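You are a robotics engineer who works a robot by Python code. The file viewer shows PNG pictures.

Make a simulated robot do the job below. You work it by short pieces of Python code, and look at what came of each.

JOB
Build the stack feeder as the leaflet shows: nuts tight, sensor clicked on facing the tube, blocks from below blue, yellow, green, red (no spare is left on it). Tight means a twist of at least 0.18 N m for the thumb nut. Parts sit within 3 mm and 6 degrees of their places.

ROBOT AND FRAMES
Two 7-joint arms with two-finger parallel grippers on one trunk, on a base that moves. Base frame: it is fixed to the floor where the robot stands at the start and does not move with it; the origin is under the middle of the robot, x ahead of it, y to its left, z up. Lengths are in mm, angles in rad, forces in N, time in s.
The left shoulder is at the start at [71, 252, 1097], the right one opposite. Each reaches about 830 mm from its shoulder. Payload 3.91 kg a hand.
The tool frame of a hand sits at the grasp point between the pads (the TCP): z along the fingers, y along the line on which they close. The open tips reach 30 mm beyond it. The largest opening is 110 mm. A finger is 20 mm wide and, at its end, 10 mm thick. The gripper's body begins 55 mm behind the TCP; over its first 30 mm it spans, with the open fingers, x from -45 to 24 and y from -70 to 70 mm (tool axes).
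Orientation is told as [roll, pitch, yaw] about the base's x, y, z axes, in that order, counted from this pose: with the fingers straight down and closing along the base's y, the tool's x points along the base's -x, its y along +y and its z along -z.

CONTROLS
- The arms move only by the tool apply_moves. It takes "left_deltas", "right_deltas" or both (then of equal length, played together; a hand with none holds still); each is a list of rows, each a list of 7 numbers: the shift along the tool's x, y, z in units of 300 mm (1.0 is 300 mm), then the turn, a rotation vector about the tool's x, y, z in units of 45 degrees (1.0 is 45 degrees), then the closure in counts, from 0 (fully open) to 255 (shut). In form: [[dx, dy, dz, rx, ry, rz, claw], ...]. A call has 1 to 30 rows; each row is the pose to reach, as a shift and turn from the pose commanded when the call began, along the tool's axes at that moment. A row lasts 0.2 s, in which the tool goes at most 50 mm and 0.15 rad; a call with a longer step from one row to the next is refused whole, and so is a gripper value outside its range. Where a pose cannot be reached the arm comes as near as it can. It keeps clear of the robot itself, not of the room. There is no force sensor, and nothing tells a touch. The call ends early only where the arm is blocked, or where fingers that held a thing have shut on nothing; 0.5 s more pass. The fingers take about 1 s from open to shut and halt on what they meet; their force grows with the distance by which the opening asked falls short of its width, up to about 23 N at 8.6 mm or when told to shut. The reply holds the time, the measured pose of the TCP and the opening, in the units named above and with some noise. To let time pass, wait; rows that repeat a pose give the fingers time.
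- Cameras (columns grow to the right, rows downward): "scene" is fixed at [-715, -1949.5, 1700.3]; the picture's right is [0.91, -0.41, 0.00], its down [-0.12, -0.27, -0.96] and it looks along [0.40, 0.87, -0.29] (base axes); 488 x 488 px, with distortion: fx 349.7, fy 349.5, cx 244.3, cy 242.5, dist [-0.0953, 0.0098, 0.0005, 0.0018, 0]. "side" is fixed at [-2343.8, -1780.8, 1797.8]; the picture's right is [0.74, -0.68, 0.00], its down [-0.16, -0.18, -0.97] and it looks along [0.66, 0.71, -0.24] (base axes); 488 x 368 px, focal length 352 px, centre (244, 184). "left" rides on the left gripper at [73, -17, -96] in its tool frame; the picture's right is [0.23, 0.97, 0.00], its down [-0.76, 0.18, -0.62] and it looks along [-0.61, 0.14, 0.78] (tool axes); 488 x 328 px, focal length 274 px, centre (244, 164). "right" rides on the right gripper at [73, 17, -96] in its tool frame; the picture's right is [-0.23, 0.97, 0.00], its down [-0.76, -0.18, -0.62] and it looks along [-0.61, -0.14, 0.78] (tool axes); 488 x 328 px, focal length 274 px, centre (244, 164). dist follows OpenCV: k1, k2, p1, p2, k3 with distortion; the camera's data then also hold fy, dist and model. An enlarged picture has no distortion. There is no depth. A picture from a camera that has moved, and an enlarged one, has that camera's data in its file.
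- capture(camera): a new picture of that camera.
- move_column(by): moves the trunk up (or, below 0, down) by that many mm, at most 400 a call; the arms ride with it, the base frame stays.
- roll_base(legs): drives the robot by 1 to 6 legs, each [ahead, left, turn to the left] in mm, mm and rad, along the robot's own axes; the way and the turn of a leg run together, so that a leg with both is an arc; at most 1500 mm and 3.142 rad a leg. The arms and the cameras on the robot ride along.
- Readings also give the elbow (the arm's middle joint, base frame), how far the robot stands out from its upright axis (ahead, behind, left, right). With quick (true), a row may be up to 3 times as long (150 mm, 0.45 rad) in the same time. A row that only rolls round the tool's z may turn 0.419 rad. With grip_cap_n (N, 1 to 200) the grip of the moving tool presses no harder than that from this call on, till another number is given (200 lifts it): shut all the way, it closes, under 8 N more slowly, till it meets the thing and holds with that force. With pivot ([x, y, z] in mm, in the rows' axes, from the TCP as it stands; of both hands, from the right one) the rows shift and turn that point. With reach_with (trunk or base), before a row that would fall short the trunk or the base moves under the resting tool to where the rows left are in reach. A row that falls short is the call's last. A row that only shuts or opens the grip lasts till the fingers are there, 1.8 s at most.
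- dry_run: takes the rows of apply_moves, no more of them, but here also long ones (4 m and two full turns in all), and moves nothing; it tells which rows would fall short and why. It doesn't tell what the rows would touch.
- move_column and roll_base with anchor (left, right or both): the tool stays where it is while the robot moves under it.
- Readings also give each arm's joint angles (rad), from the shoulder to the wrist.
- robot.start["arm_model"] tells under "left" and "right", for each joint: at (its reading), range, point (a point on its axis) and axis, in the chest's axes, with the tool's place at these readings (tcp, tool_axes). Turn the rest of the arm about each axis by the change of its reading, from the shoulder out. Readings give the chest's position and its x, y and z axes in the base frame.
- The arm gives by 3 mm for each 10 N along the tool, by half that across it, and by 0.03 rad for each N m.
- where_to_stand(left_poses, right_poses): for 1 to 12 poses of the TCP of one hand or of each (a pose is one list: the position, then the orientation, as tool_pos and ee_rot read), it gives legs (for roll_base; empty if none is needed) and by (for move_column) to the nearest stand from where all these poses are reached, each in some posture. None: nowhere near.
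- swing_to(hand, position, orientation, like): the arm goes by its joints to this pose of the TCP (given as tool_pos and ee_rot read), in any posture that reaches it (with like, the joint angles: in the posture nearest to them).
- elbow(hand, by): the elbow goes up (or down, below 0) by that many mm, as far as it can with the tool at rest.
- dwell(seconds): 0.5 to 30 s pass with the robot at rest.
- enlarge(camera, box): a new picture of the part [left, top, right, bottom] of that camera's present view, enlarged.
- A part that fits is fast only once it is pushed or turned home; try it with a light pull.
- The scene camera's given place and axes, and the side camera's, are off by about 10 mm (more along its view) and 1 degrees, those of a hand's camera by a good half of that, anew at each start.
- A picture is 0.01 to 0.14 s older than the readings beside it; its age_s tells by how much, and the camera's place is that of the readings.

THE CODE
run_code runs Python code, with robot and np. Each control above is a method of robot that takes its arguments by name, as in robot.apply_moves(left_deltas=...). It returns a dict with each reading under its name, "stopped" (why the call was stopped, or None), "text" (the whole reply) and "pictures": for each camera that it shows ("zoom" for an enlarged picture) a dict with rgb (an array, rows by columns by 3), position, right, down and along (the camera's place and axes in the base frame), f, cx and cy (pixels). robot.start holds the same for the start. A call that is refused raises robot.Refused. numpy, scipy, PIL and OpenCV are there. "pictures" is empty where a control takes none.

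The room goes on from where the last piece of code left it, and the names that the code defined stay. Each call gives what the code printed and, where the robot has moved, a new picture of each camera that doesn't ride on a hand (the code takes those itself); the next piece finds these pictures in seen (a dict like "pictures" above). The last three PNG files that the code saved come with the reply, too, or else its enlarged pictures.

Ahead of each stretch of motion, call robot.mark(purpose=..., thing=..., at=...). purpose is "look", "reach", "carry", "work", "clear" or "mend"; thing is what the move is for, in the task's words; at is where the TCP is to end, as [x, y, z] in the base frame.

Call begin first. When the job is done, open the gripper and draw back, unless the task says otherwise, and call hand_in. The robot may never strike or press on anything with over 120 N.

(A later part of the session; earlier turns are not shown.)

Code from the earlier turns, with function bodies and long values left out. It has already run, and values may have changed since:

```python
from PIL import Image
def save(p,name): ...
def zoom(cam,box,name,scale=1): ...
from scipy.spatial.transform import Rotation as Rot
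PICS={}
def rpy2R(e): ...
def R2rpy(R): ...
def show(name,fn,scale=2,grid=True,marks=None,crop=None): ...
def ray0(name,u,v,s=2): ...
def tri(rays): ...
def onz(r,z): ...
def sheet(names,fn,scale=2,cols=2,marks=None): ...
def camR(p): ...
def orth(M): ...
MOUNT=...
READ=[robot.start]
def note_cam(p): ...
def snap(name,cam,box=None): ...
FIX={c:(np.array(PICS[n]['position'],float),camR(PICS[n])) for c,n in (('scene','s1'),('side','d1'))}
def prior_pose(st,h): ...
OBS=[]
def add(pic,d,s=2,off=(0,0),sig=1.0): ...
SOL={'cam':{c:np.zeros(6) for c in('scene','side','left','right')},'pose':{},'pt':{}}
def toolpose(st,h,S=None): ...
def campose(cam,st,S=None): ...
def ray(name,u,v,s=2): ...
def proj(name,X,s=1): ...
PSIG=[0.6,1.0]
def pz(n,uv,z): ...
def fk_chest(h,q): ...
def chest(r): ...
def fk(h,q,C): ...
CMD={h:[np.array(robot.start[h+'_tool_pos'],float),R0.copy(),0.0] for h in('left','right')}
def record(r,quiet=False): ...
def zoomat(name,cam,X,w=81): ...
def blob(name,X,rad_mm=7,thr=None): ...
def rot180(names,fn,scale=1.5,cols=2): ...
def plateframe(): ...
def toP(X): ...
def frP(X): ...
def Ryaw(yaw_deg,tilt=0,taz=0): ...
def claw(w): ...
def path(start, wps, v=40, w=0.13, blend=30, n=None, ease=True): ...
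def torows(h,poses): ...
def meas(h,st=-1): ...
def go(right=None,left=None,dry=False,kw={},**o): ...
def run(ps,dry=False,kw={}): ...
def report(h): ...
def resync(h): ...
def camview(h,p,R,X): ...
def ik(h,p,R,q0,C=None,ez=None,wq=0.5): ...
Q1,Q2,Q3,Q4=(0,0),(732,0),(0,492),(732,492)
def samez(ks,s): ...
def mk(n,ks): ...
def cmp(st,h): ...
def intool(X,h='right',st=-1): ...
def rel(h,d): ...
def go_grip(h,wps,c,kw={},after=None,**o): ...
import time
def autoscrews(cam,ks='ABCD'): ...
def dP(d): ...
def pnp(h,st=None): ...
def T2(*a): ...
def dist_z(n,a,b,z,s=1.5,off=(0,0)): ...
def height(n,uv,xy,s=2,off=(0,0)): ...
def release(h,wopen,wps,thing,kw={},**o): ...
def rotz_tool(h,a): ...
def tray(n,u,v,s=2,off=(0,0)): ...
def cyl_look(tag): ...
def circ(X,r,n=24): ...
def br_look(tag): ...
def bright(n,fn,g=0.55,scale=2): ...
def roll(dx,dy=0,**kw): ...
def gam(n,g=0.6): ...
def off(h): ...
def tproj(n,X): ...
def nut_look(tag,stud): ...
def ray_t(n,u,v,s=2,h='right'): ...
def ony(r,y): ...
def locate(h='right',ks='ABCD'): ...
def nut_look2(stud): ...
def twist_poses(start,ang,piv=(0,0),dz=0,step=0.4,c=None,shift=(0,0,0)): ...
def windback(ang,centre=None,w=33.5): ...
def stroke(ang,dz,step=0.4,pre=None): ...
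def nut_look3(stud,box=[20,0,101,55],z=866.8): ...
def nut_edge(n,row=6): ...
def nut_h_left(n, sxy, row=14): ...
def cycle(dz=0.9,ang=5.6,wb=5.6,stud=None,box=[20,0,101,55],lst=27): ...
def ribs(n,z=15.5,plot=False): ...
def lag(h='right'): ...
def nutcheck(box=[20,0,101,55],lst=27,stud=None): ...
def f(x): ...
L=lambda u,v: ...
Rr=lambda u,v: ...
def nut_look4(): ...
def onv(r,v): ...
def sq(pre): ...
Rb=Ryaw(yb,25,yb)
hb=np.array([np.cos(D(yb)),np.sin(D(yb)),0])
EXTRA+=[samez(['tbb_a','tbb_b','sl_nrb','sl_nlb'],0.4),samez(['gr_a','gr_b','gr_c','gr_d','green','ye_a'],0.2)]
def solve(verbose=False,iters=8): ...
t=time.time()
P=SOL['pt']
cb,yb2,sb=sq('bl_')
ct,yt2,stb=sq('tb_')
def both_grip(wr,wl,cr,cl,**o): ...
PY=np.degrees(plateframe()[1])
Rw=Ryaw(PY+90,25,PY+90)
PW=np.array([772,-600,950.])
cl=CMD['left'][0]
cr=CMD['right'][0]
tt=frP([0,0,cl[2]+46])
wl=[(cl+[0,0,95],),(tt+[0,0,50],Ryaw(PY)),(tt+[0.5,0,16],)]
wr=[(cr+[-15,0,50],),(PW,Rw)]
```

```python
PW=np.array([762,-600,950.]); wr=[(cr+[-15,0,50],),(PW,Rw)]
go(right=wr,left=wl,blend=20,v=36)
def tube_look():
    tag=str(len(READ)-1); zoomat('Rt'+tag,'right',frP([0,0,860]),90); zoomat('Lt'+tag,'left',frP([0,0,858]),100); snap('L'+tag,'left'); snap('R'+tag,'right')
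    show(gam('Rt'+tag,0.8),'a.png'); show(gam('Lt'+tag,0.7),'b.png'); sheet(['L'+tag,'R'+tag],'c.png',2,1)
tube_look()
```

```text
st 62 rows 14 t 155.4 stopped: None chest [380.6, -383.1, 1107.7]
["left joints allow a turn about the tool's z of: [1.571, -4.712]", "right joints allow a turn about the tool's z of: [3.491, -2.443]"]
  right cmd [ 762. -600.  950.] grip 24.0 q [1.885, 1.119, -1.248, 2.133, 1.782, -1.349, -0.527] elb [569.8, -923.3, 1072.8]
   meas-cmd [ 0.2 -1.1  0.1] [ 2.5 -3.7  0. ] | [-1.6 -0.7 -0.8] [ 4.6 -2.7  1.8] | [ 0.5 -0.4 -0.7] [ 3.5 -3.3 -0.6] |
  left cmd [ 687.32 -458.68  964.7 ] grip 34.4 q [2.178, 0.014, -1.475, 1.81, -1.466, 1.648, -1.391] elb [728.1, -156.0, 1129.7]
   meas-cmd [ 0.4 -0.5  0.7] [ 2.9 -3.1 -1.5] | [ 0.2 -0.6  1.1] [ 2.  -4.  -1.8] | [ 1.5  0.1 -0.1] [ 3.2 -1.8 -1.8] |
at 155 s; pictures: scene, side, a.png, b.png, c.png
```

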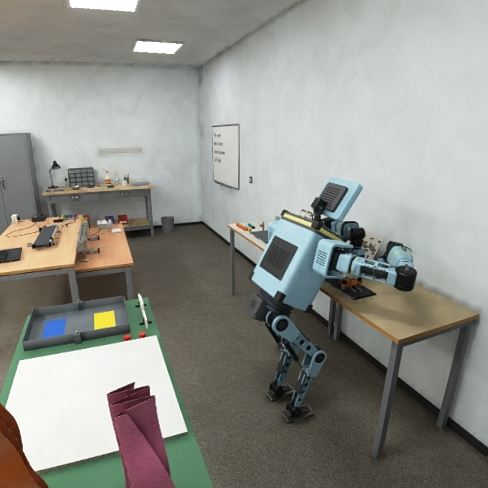

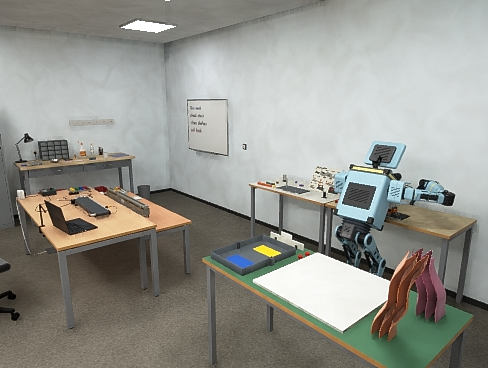

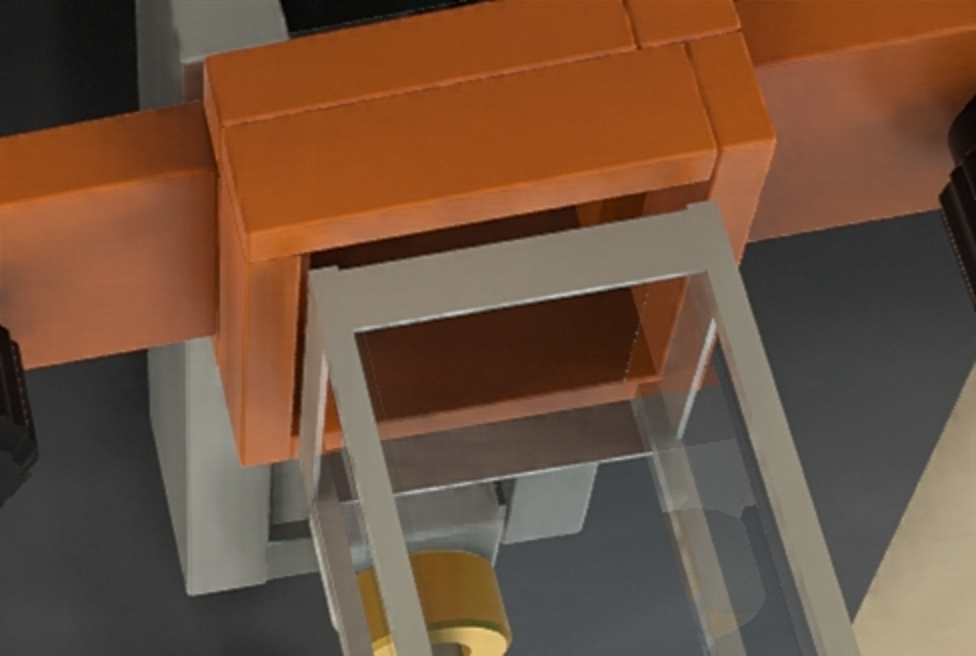

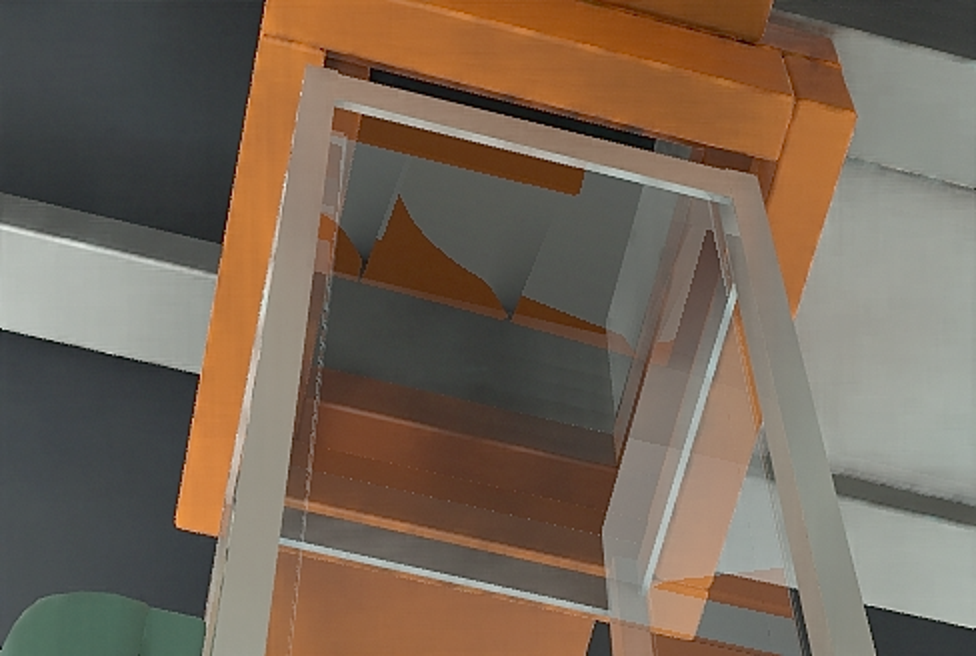

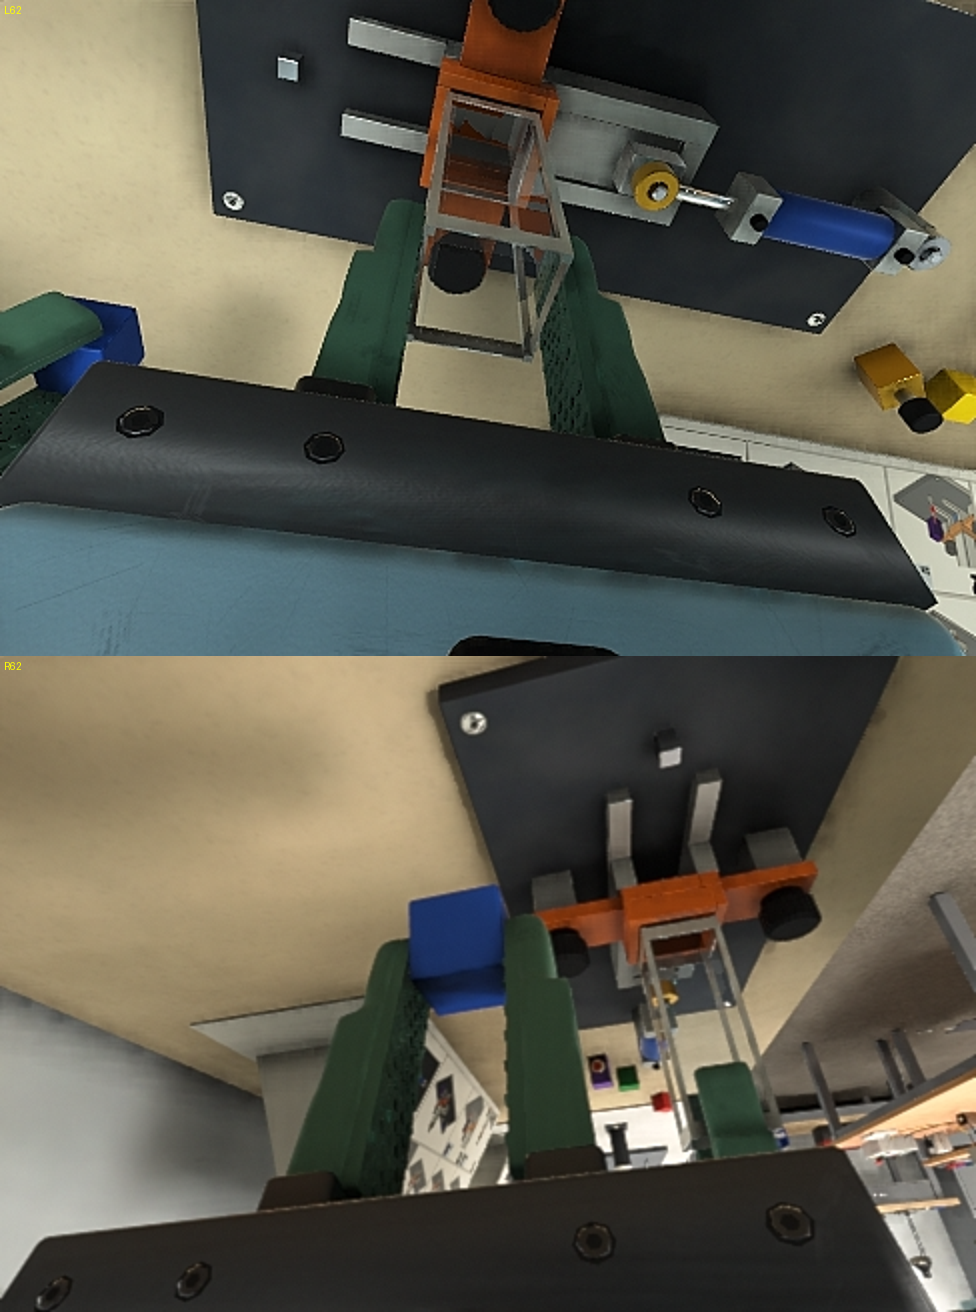

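```python
add('Rt62',{'ci_a':(710,181),'ci_d':(302,254),'ci_c':(292,437),'ci_b':(662,378),'cx_a':(776,138),'cx_d':(246,232),'cx_c':(242,466),'t62a':(714,201),'ch_out_f':(188,596)},2,Q1,0.8)
add('Lt62',{'ci_a':(326,50),'ci_b':(777,160),'cx_b':(857,112),'cx_d':(175,526),'t62a':(306,66)},2,Q1,0.8)
add('L62',{'peg':(288,70),'ppin':(659,192),'ch_out_n':(718,127),'ch_out_f':(668,225)},2,Q1,0.5); add('R62',{'peg':(670,758)},2,(0,656),0.5)
autoscrews('left','BD'); autoscrews('right','D')
solve(); P=SOL['pt']; cmp(62,'left'); cmp(62,'right')
zc=P['ci_a'][2]; zt=P['t62a'][2]
for k in ['ci_a','ci_b','cx_d','t62a']: print(k,toP(P[k]))
print('R collar',[toP(onz(ray('Rt62',*uv),zc))[:2] for uv in[(710,181),(662,378),(292,437),(302,254)]],'tube a,d',[toP(onz(ray('Rt62',*uv),zt))[:2] for uv in[(714,201),(309,270)]])
print('L collar',[toP(onz(ray('Lt62',*uv),zc))[:2] for uv in[(326,50),(777,160)]],'tube a,b',[toP(onz(ray('Lt62',*uv),zt))[:2] for uv in[(306,66),(758,176)]])
snap('L62a','left',[180,100,310,187]); show('L62a','a.png'); zoomat('R62a','right',frP([0,0,950]),90); show('R62a','b.png')
```

```text
left [('B', True, 1.05, array([8.4, 7.4])), ('D', True, 1.05, array([1.3, 3.4]))]
right [('D', True, 1.03, array([-0.6,  2. ]))]
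rms 0.57 big: [('rfR', ('T', 'right', -10, 55, 30), [-0.3, -3.8]), ('R21', 'peg', [-0.1, 2.8]), ('R48', 'ppin', [1.2, 3.4])]
62 left vision [ 687.47 -459.45  964.65] others-vision [0.2 0.3 0.8] [ 2.4 -0.2  0.3] | [0.  0.2 1.2] [ 1.5 -1.  -0.1] | [ 1.4  0.9 -0. ] [ 2.8  1.1 -0.1] | [-0.1  0.8  0.1] [-0.4  2.9  1.7] |
62 right vision [ 761.17 -600.76  949.31] others-vision [ 1.  -0.3  0.8] [-0.4 -0.7 -0.5] | [-0.8  0.1 -0.1] [1.6 0.4 1.2] | [1.3 0.4 0. ] [ 0.5 -0.2 -1.2] | [0.8 0.8 0.7] [-2.9  3.1 -0.6] |
ci_a [-18.47 -17.14 857.95]
ci_b [-18.81  18.44 858.44]
cx_d [ 22.32 -22.22 857.61]
t62a [-17.85 -18.43 860.81]
R collar [array([-18.44, -17.1 ]), array([-19.1 ,  19.34]), array([17.28, 18.39]), array([ 17.3 , -17.22])] tube a,d [array([-17.85, -18.43]), array([ 17.31, -19.09])]
L collar [array([-18.5 , -17.15]), array([-18.63,  18.55])] tube a,b [array([-17.85, -18.43]), array([-17.95,  16.97])]
at 155 s; pictures: a.png, b.png
```

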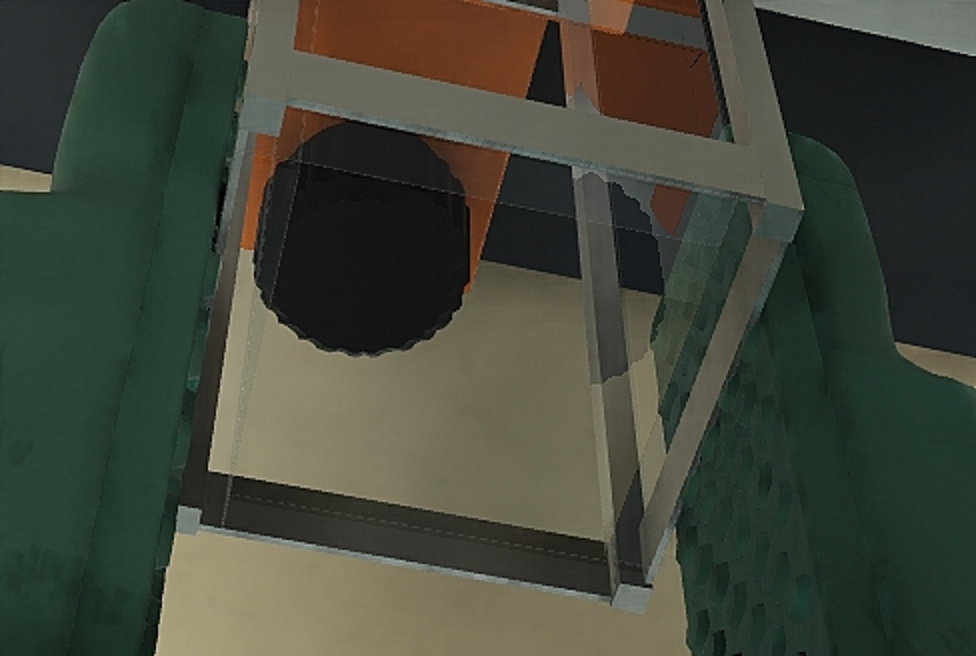

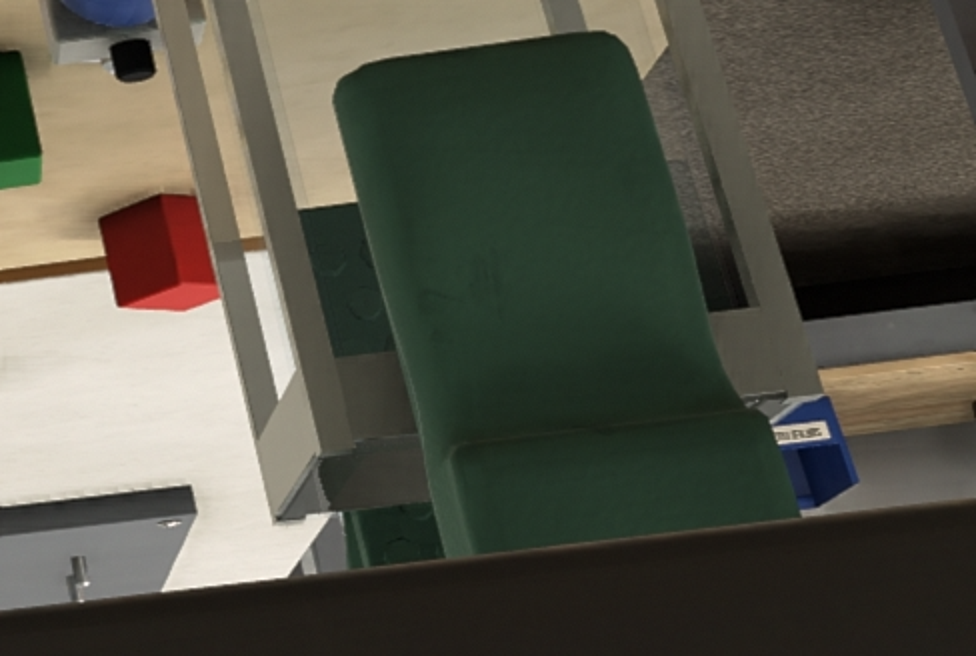

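```python
Ta,e1=T2(('L62a',(245,95),2,None),('R62a',(822,396),2,None)); Td,e2=T2(('L62a',(175,531),2,None),('R62a',(319,457),2,None)); print(toP(Ta),e1,toP(Td),e2)
print([toP(onz(ray('L62a',*uv),(Ta[2]+Td[2])/2)) for uv in[(245,95),(803,209),(644,614),(175,531)]])
c=CMD['left'][0]
go(left=[(c+dP([-0.3,1.45,-2.0]),)],v=3)
tube_look()
```

```text
[-17.57 -18.32 961.07] [0.1, 0.1] [ 17.61 -17.49 960.99] [0.1, 0.1]
[array([-17.65, -18.35, 961.03]), array([-17.75,  16.89, 961.03]), array([ 17.64,  16.96, 961.03]), array([ 17.44, -17.51, 961.03])]
st 63 rows 3 t 156.3 stopped: None chest [380.6, -383.1, 1107.7]
["left joints allow a turn about the tool's z of: [1.571, -4.712]"]
  left cmd [ 687.09 -457.22  962.7 ] grip 34.4 q [2.175, 0.017, -1.477, 1.815, -1.468, 1.648, -1.388] elb [726.6, -156.1, 1127.4]
   meas-cmd [ 1.6 -0.8 -0.1] [ 2.9 -3.1 -1.5] | [ 0.7 -0.8  0.4] [ 1.9 -3.4 -0.1] | [ 1.3 -0.   0.3] [ 4.9 -1.2 -0.5] |
at 156 s; pictures: scene, side, a.png, b.png, c.png
```

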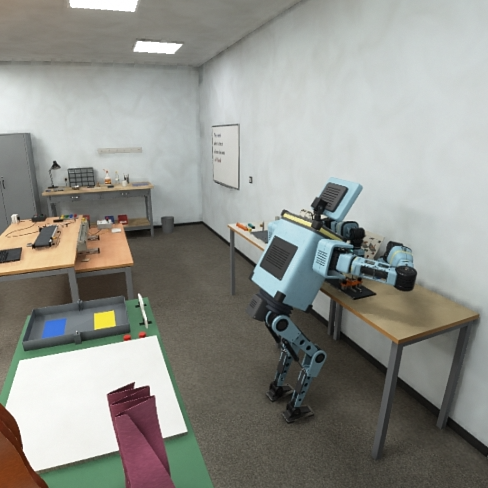

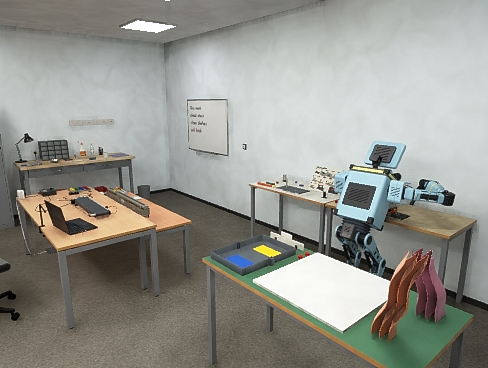

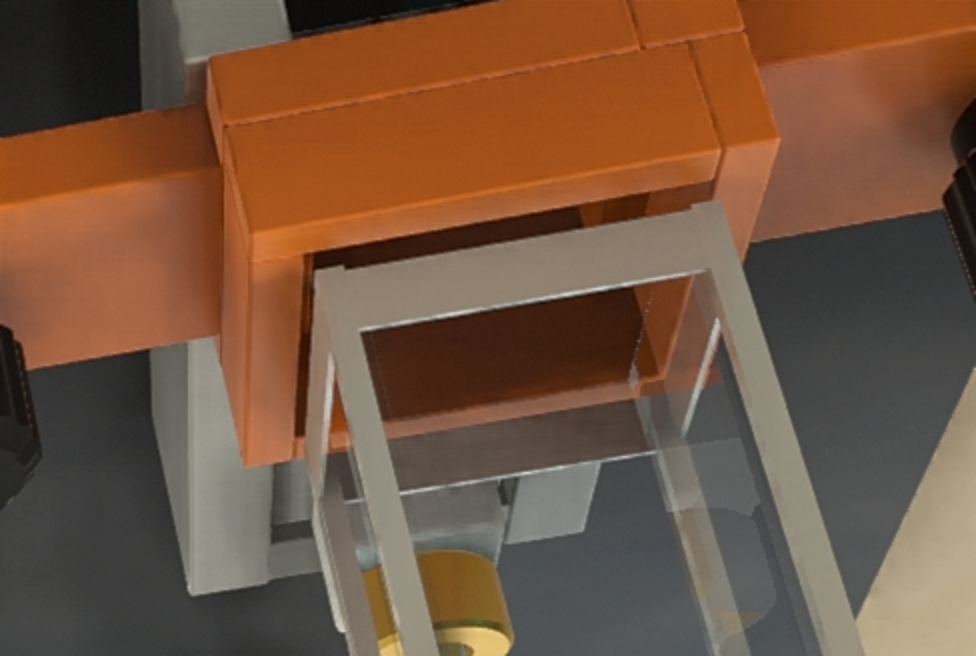

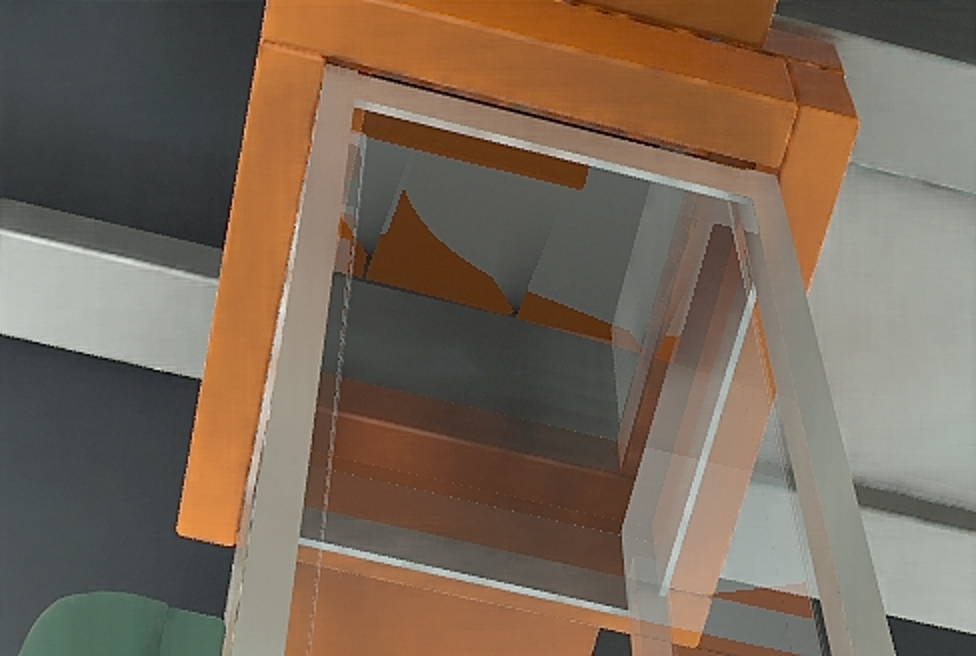

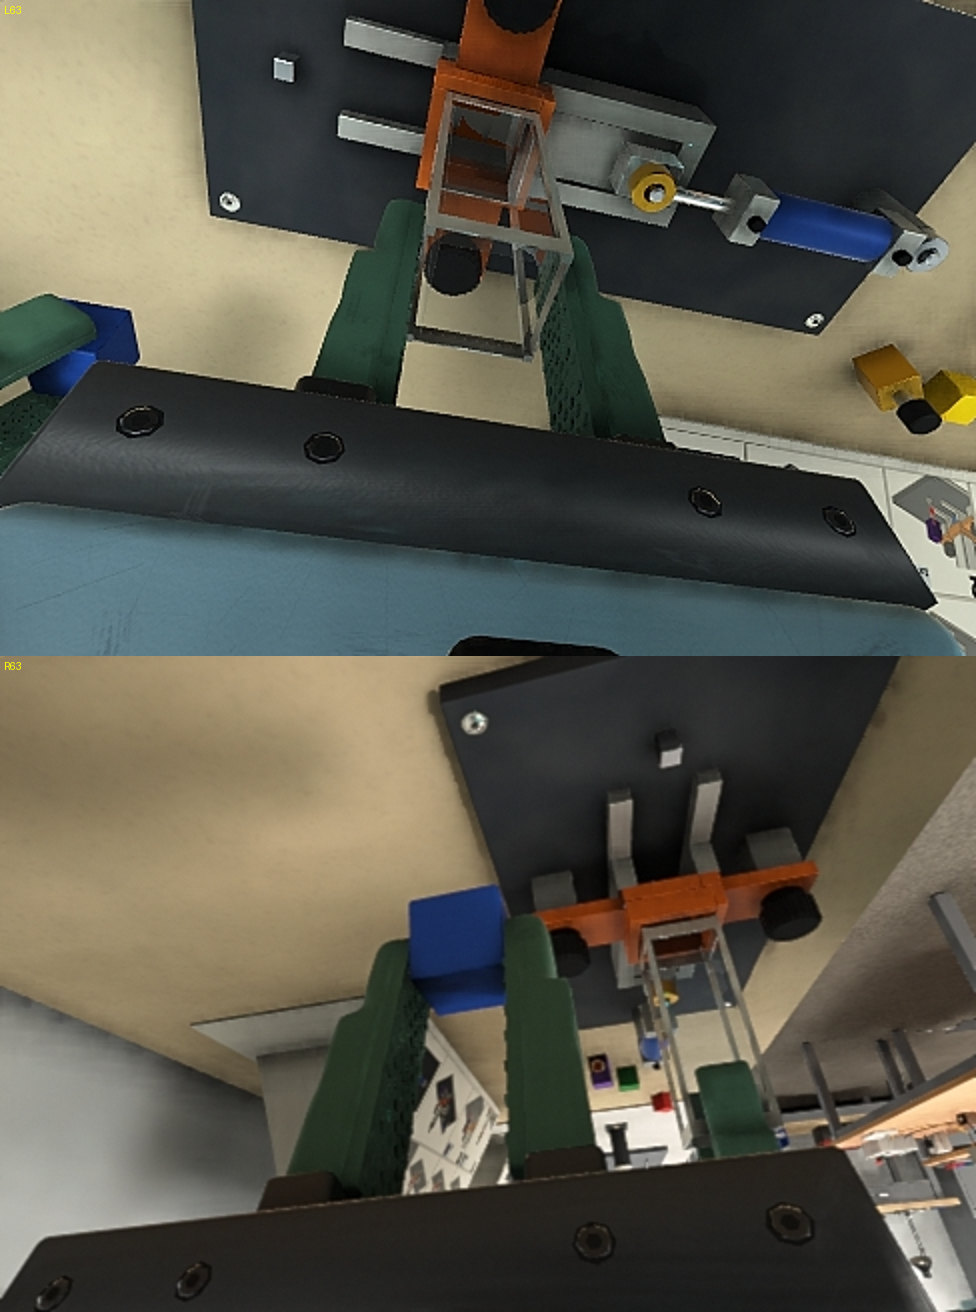

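```python
add('Rt63',{'ci_a':(714,181),'ci_d':(306,254),'ci_c':(295,437),'cx_a':(780,139),'cx_d':(250,233),'cx_c':(245,466),'ch_out_f':(190,596)},2,Q1,0.8); autoscrews('right','D'); pnp('right')
add('Lt63',{'ci_a':(327,57),'ci_b':(780,168),'cx_b':(860,118),'cx_d':(176,536)},2,Q1,0.8); autoscrews('left','BD'); pnp('left')
Ta,e=T2(('Rt63',(719,201),2,None),('Lt63',(326,64),2,None)); Ca,e2=T2(('Rt63',(714,181),2,None),('Lt63',(327,57),2,None)); print(toP(Ta),e,toP(Ca),e2)
print('R d',toP(onz(ray('Rt63',315,270),Ta[2])),toP(onz(ray('Rt63',306,254),Ca[2])),'L b',toP(onz(ray('Lt63',778,175),Ta[2])),toP(onz(ray('Lt63',780,168),Ca[2])))
Image.new('RGB',(8,8)).save('a.png')
```

```text
right [('D', True, 0.97, array([-0.3,  2.4]))]
pnp right 4 rms 0.31 [ 0.09  0.14 -0.56 -0.11  0.5  -0.62]
left [('B', True, 1.03, array([-0.6,  4.3])), ('D', True, 1.03, array([5.1, 4.7]))]
pnp left 5 rms 0.51 [-1.19 -0.17  0.23 -1.36 -0.29 -0.43]
[-18.49 -17.08 859.93] [0.1, 0.1] [-18.5  -17.13 857.89] [0.0, 0.0]
R d [ 16.84 -17.64 859.93] [ 17.22 -17.26 857.89] L b [-18.65  18.16 859.93] [-18.6   18.51 857.89]
at 156 s; pictures: a.png
```

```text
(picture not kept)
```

```python
c=CMD['left'][0]
go(left=[(c+dP([0.2,0.2,-0.8]),),(c+dP([0.2,0.2,-5.5]),)],v=3,blend=0.4)
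tube_look()
```

```text
st 64 rows 4 t 157.3 stopped: None chest [380.6, -383.1, 1107.7]
["left joints allow a turn about the tool's z of: [1.571, -4.712]"]
  left cmd [ 687.3  -457.03  957.2 ] grip 34.4 q [2.166, 0.021, -1.484, 1.82, -1.478, 1.639, -1.389] elb [728.5, -150.2, 1125.5]
   meas-cmd [ 0.6 -1.4  1.5] [ 1.  -1.  -1.5] | [ 1.8 -0.2  1.7] [ 0.2 -6.  -1.6] | [1.4 0.2 0.9] [ 0.9 -0.1 -1.2] |
at 157 s; pictures: scene, side, a.png, b.png, c.png
```

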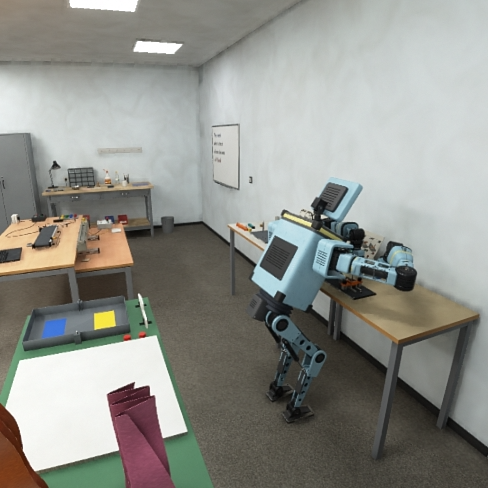

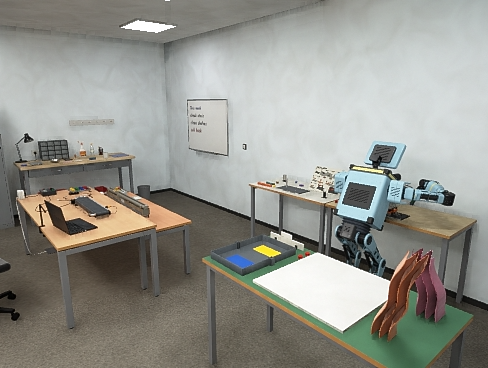

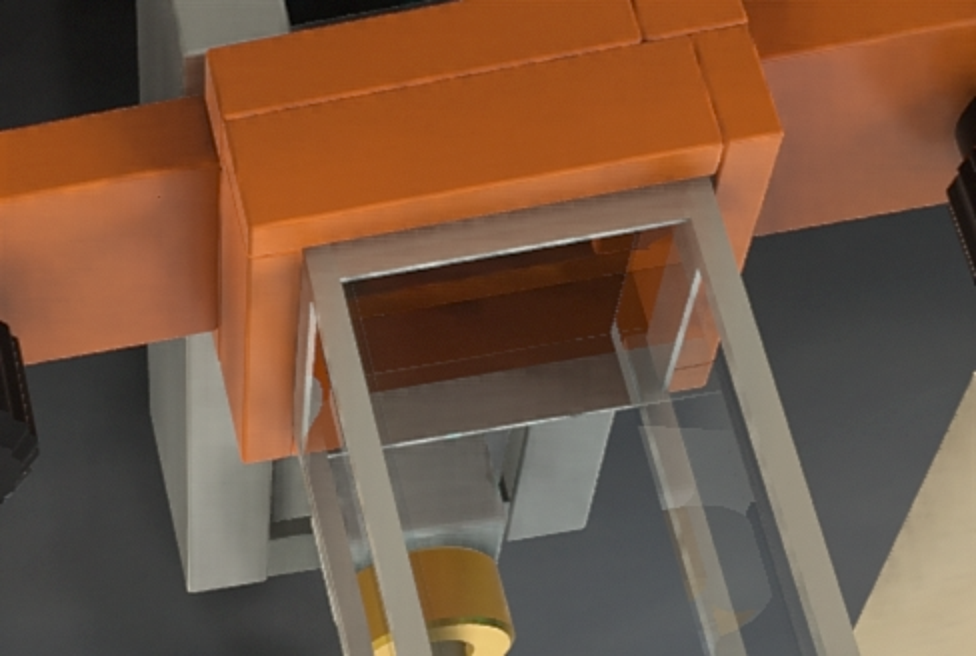

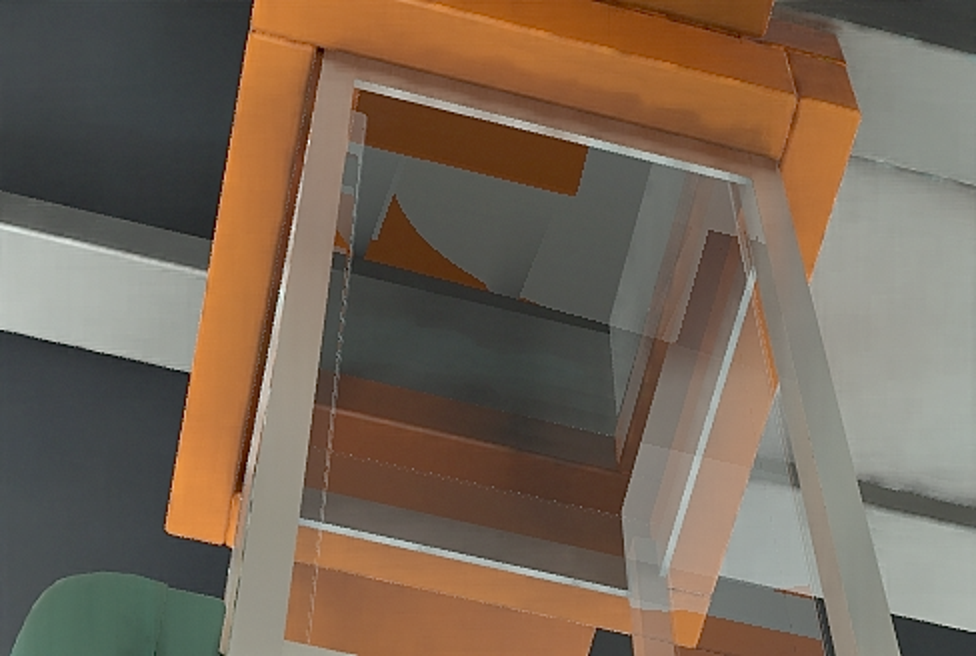

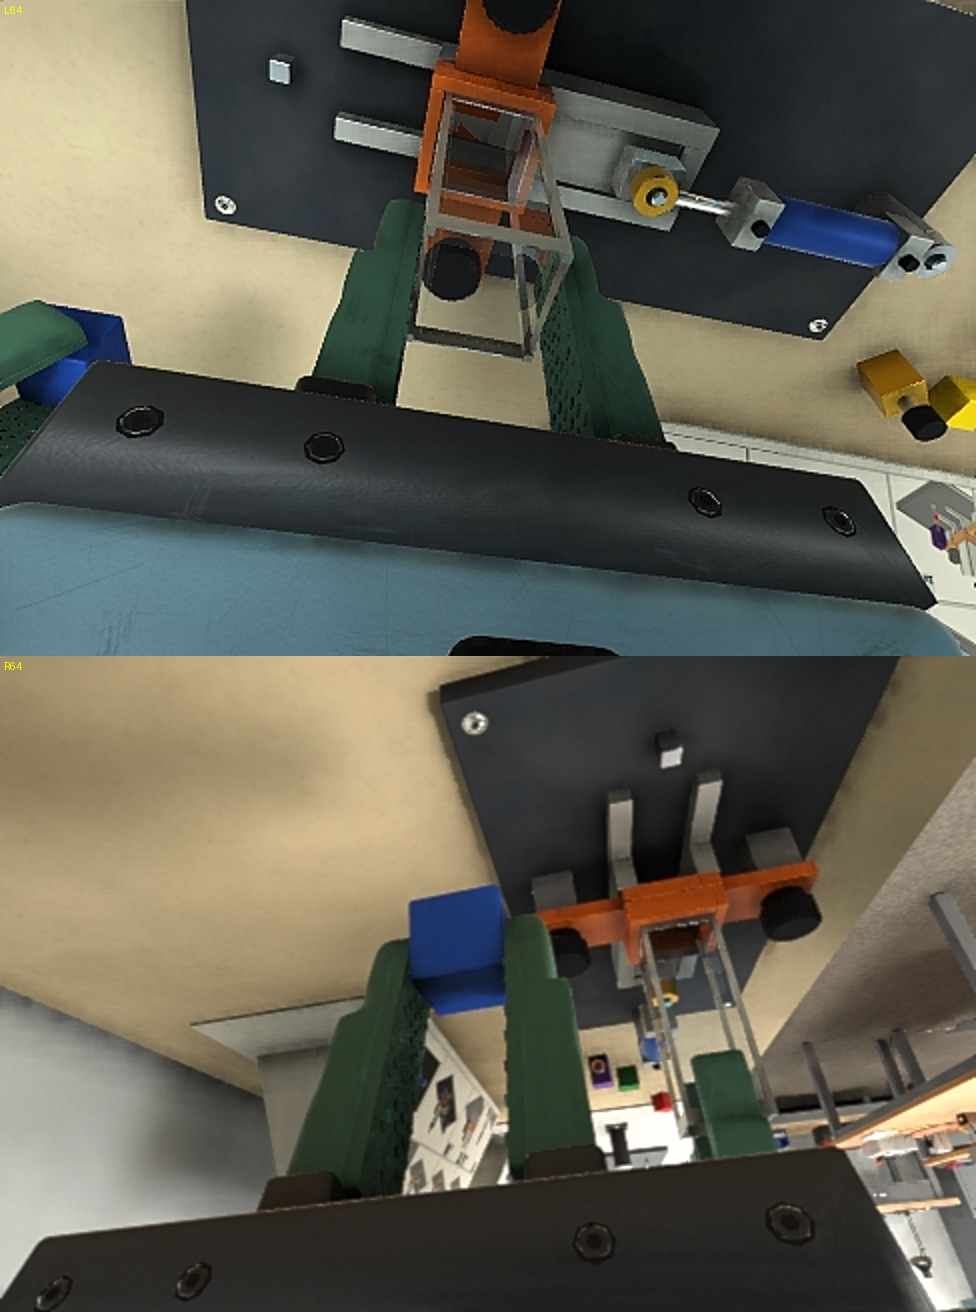

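```python
c=CMD['left'][0]
go(left=[(c+dP([-0.2,-0.1,-10.5]),)],v=5)
locate('left','BD'); tube_look()
```

```text
st 65 rows 4 t 158.5 stopped: None chest [380.3, -383.2, 1107.8]
["left joints allow a turn about the tool's z of: [1.571, -4.363]"]
  left cmd [ 687.09 -457.12  946.7 ] grip 34.4 q [2.154, 0.024, -1.497, 1.827, -1.494, 1.628, -1.386] elb [729.9, -150.6, 1119.6]
   meas-cmd [ 1.7 -1.1  4.2] [-0.1 -2.  -0.5] | [ 1.2 -0.1  2. ] [-3.5 -2.5  0.6] | [1.2 0.8 3.6] [-0.2 -1.7 -0.3] |
left [('B', True, 1.03, array([-3.2,  4.9])), ('D', True, 1.04, array([-0.4,  6.8]))]
pnp left 2 rms 0.09 [-1.04  0.07 -0.22  0.15  0.32 -0.03]
65 left vision [ 687.52 -457.64  949.6 ] others-vision [ 1.3 -0.6  1.3] [ 1.5 -0.1 -0.5] | [ 0.8  0.4 -0.9] [-1.9 -0.6  0.6] | [0.8 1.3 0.7] [ 1.5  0.2 -0.4] | [-0.4  0.5 -2.9] [ 1.6  1.9 -0. ] |
at 159 s; pictures: scene, side, a.png, b.png, c.png
```

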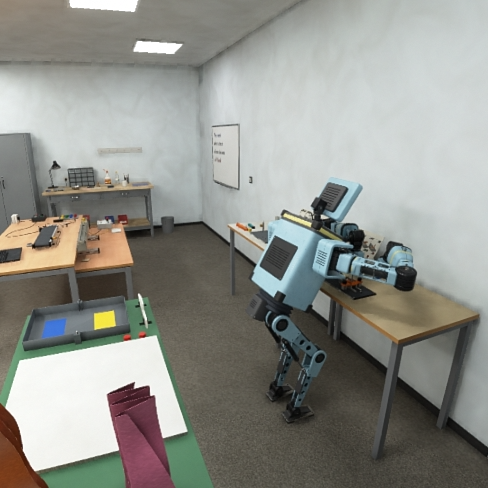

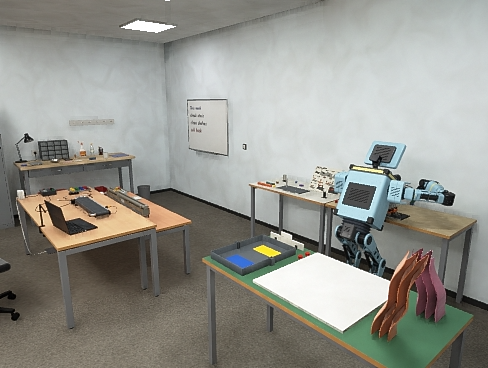

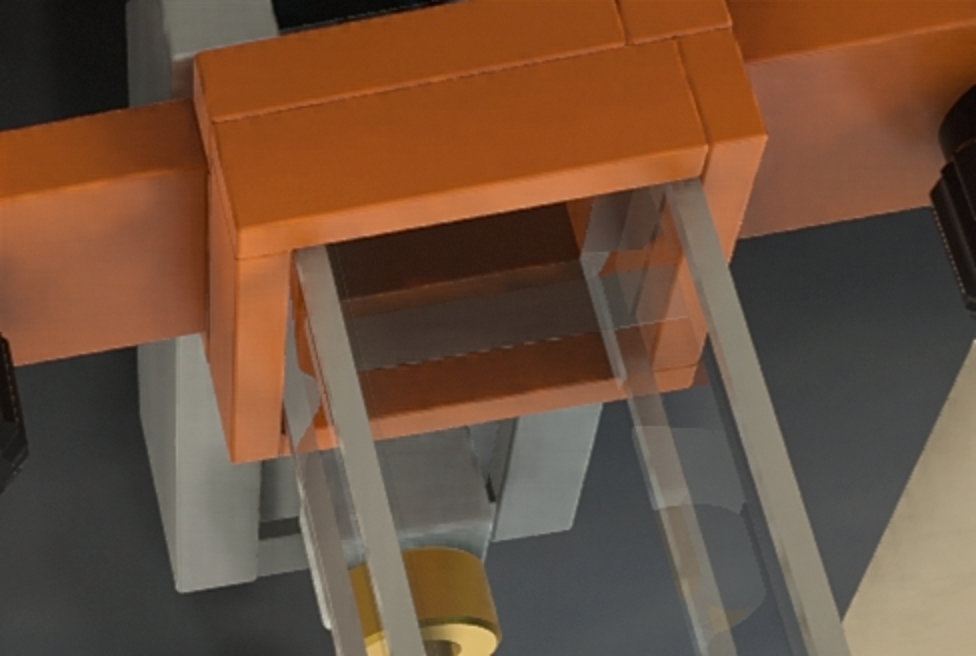

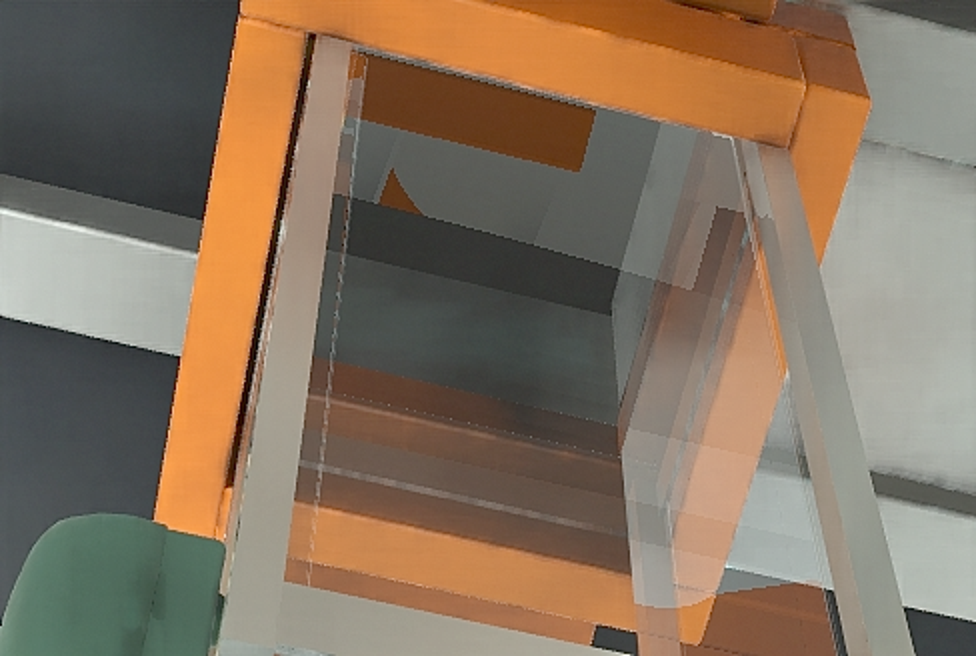

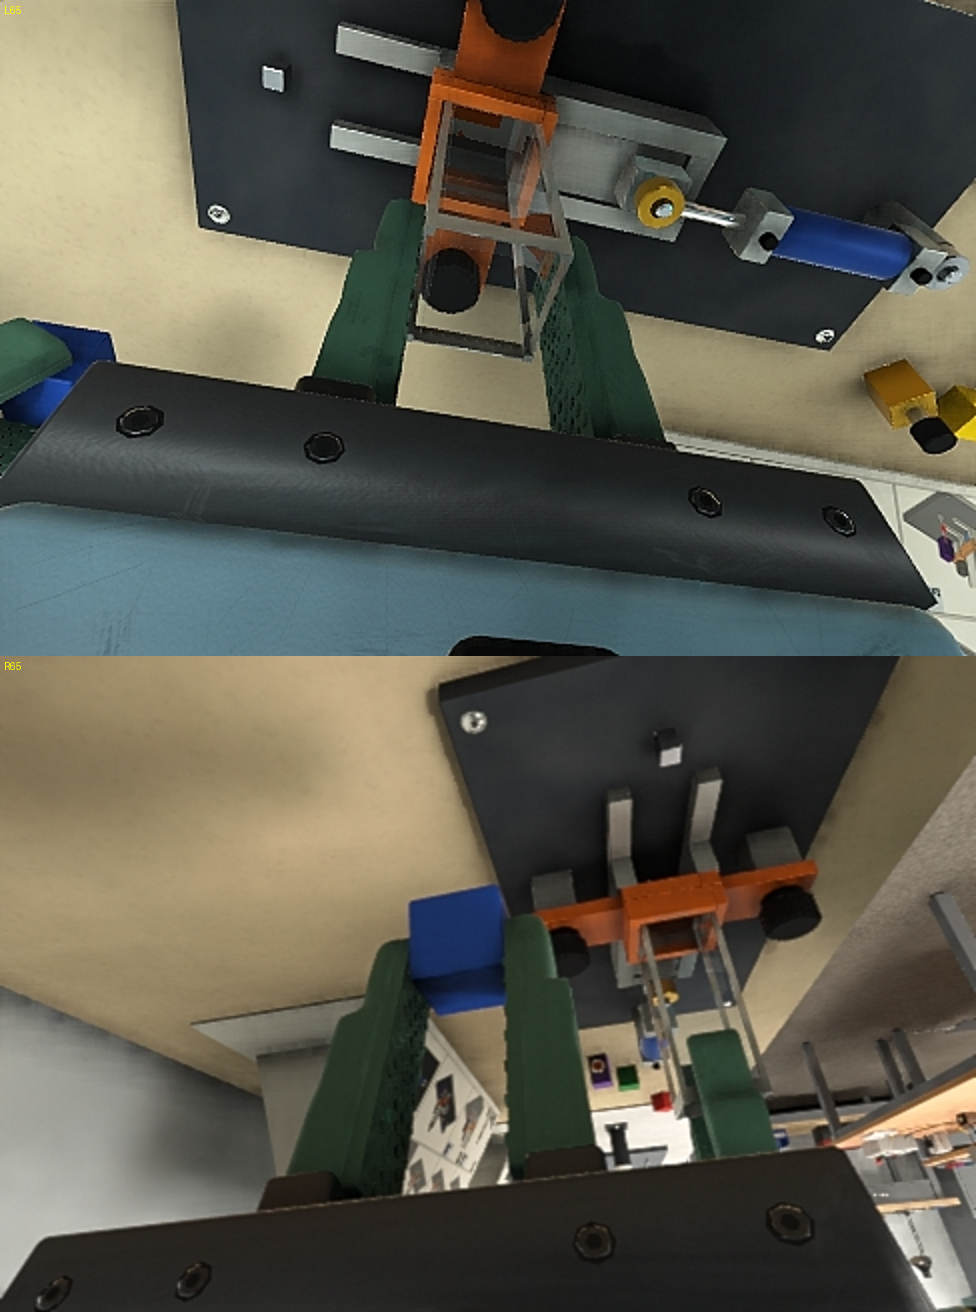

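```python
c=CMD['left'][0]
robot.mark(purpose='clear',thing='tube',at=c.tolist())
run({'left':[(c,CMD['left'][1],claw(54))]})
snap('Lb66','left',[0,153,90,214]); snap('Rb66','right',[180,107,290,181]); zoomat('Lm66','left',frP([0,0,946]),120); zoomat('Rm66','right',frP([0,0,946]),81)
zoomat('Lt66','left',frP([0,0,858]),110); zoomat('Rt66','right',frP([0,0,860]),90)
sheet([gam('Lb66'),gam('Rb66')],'a.png',2,1); sheet(['Lm66','Rm66'],'b.png',2,1); sheet(['Lt66','Rt66'],'c.png',2,1)
```

```text
st 66 rows 1 t 159.1 stopped: None chest [380.7, -383.1, 1107.7]
["left joints allow a turn about the tool's z of: [1.571, -4.363]"]
  left cmd [ 687.09 -457.12  946.7 ] grip 54.6 q [2.15, 0.026, -1.501, 1.829, -1.499, 1.625, -1.388] elb [728.2, -149.8, 1120.9]
   meas-cmd [ 2.1 -0.6  1.3] [-0.1 -2.  -0.5] | [1.8 0.6 1. ] [-3.  -3.5 -1.7] | [1.9 1.4 0.9] [-0.3 -1.6 -1.7] |
at 159 s; pictures: scene, side, a.png, b.png, c.png
```

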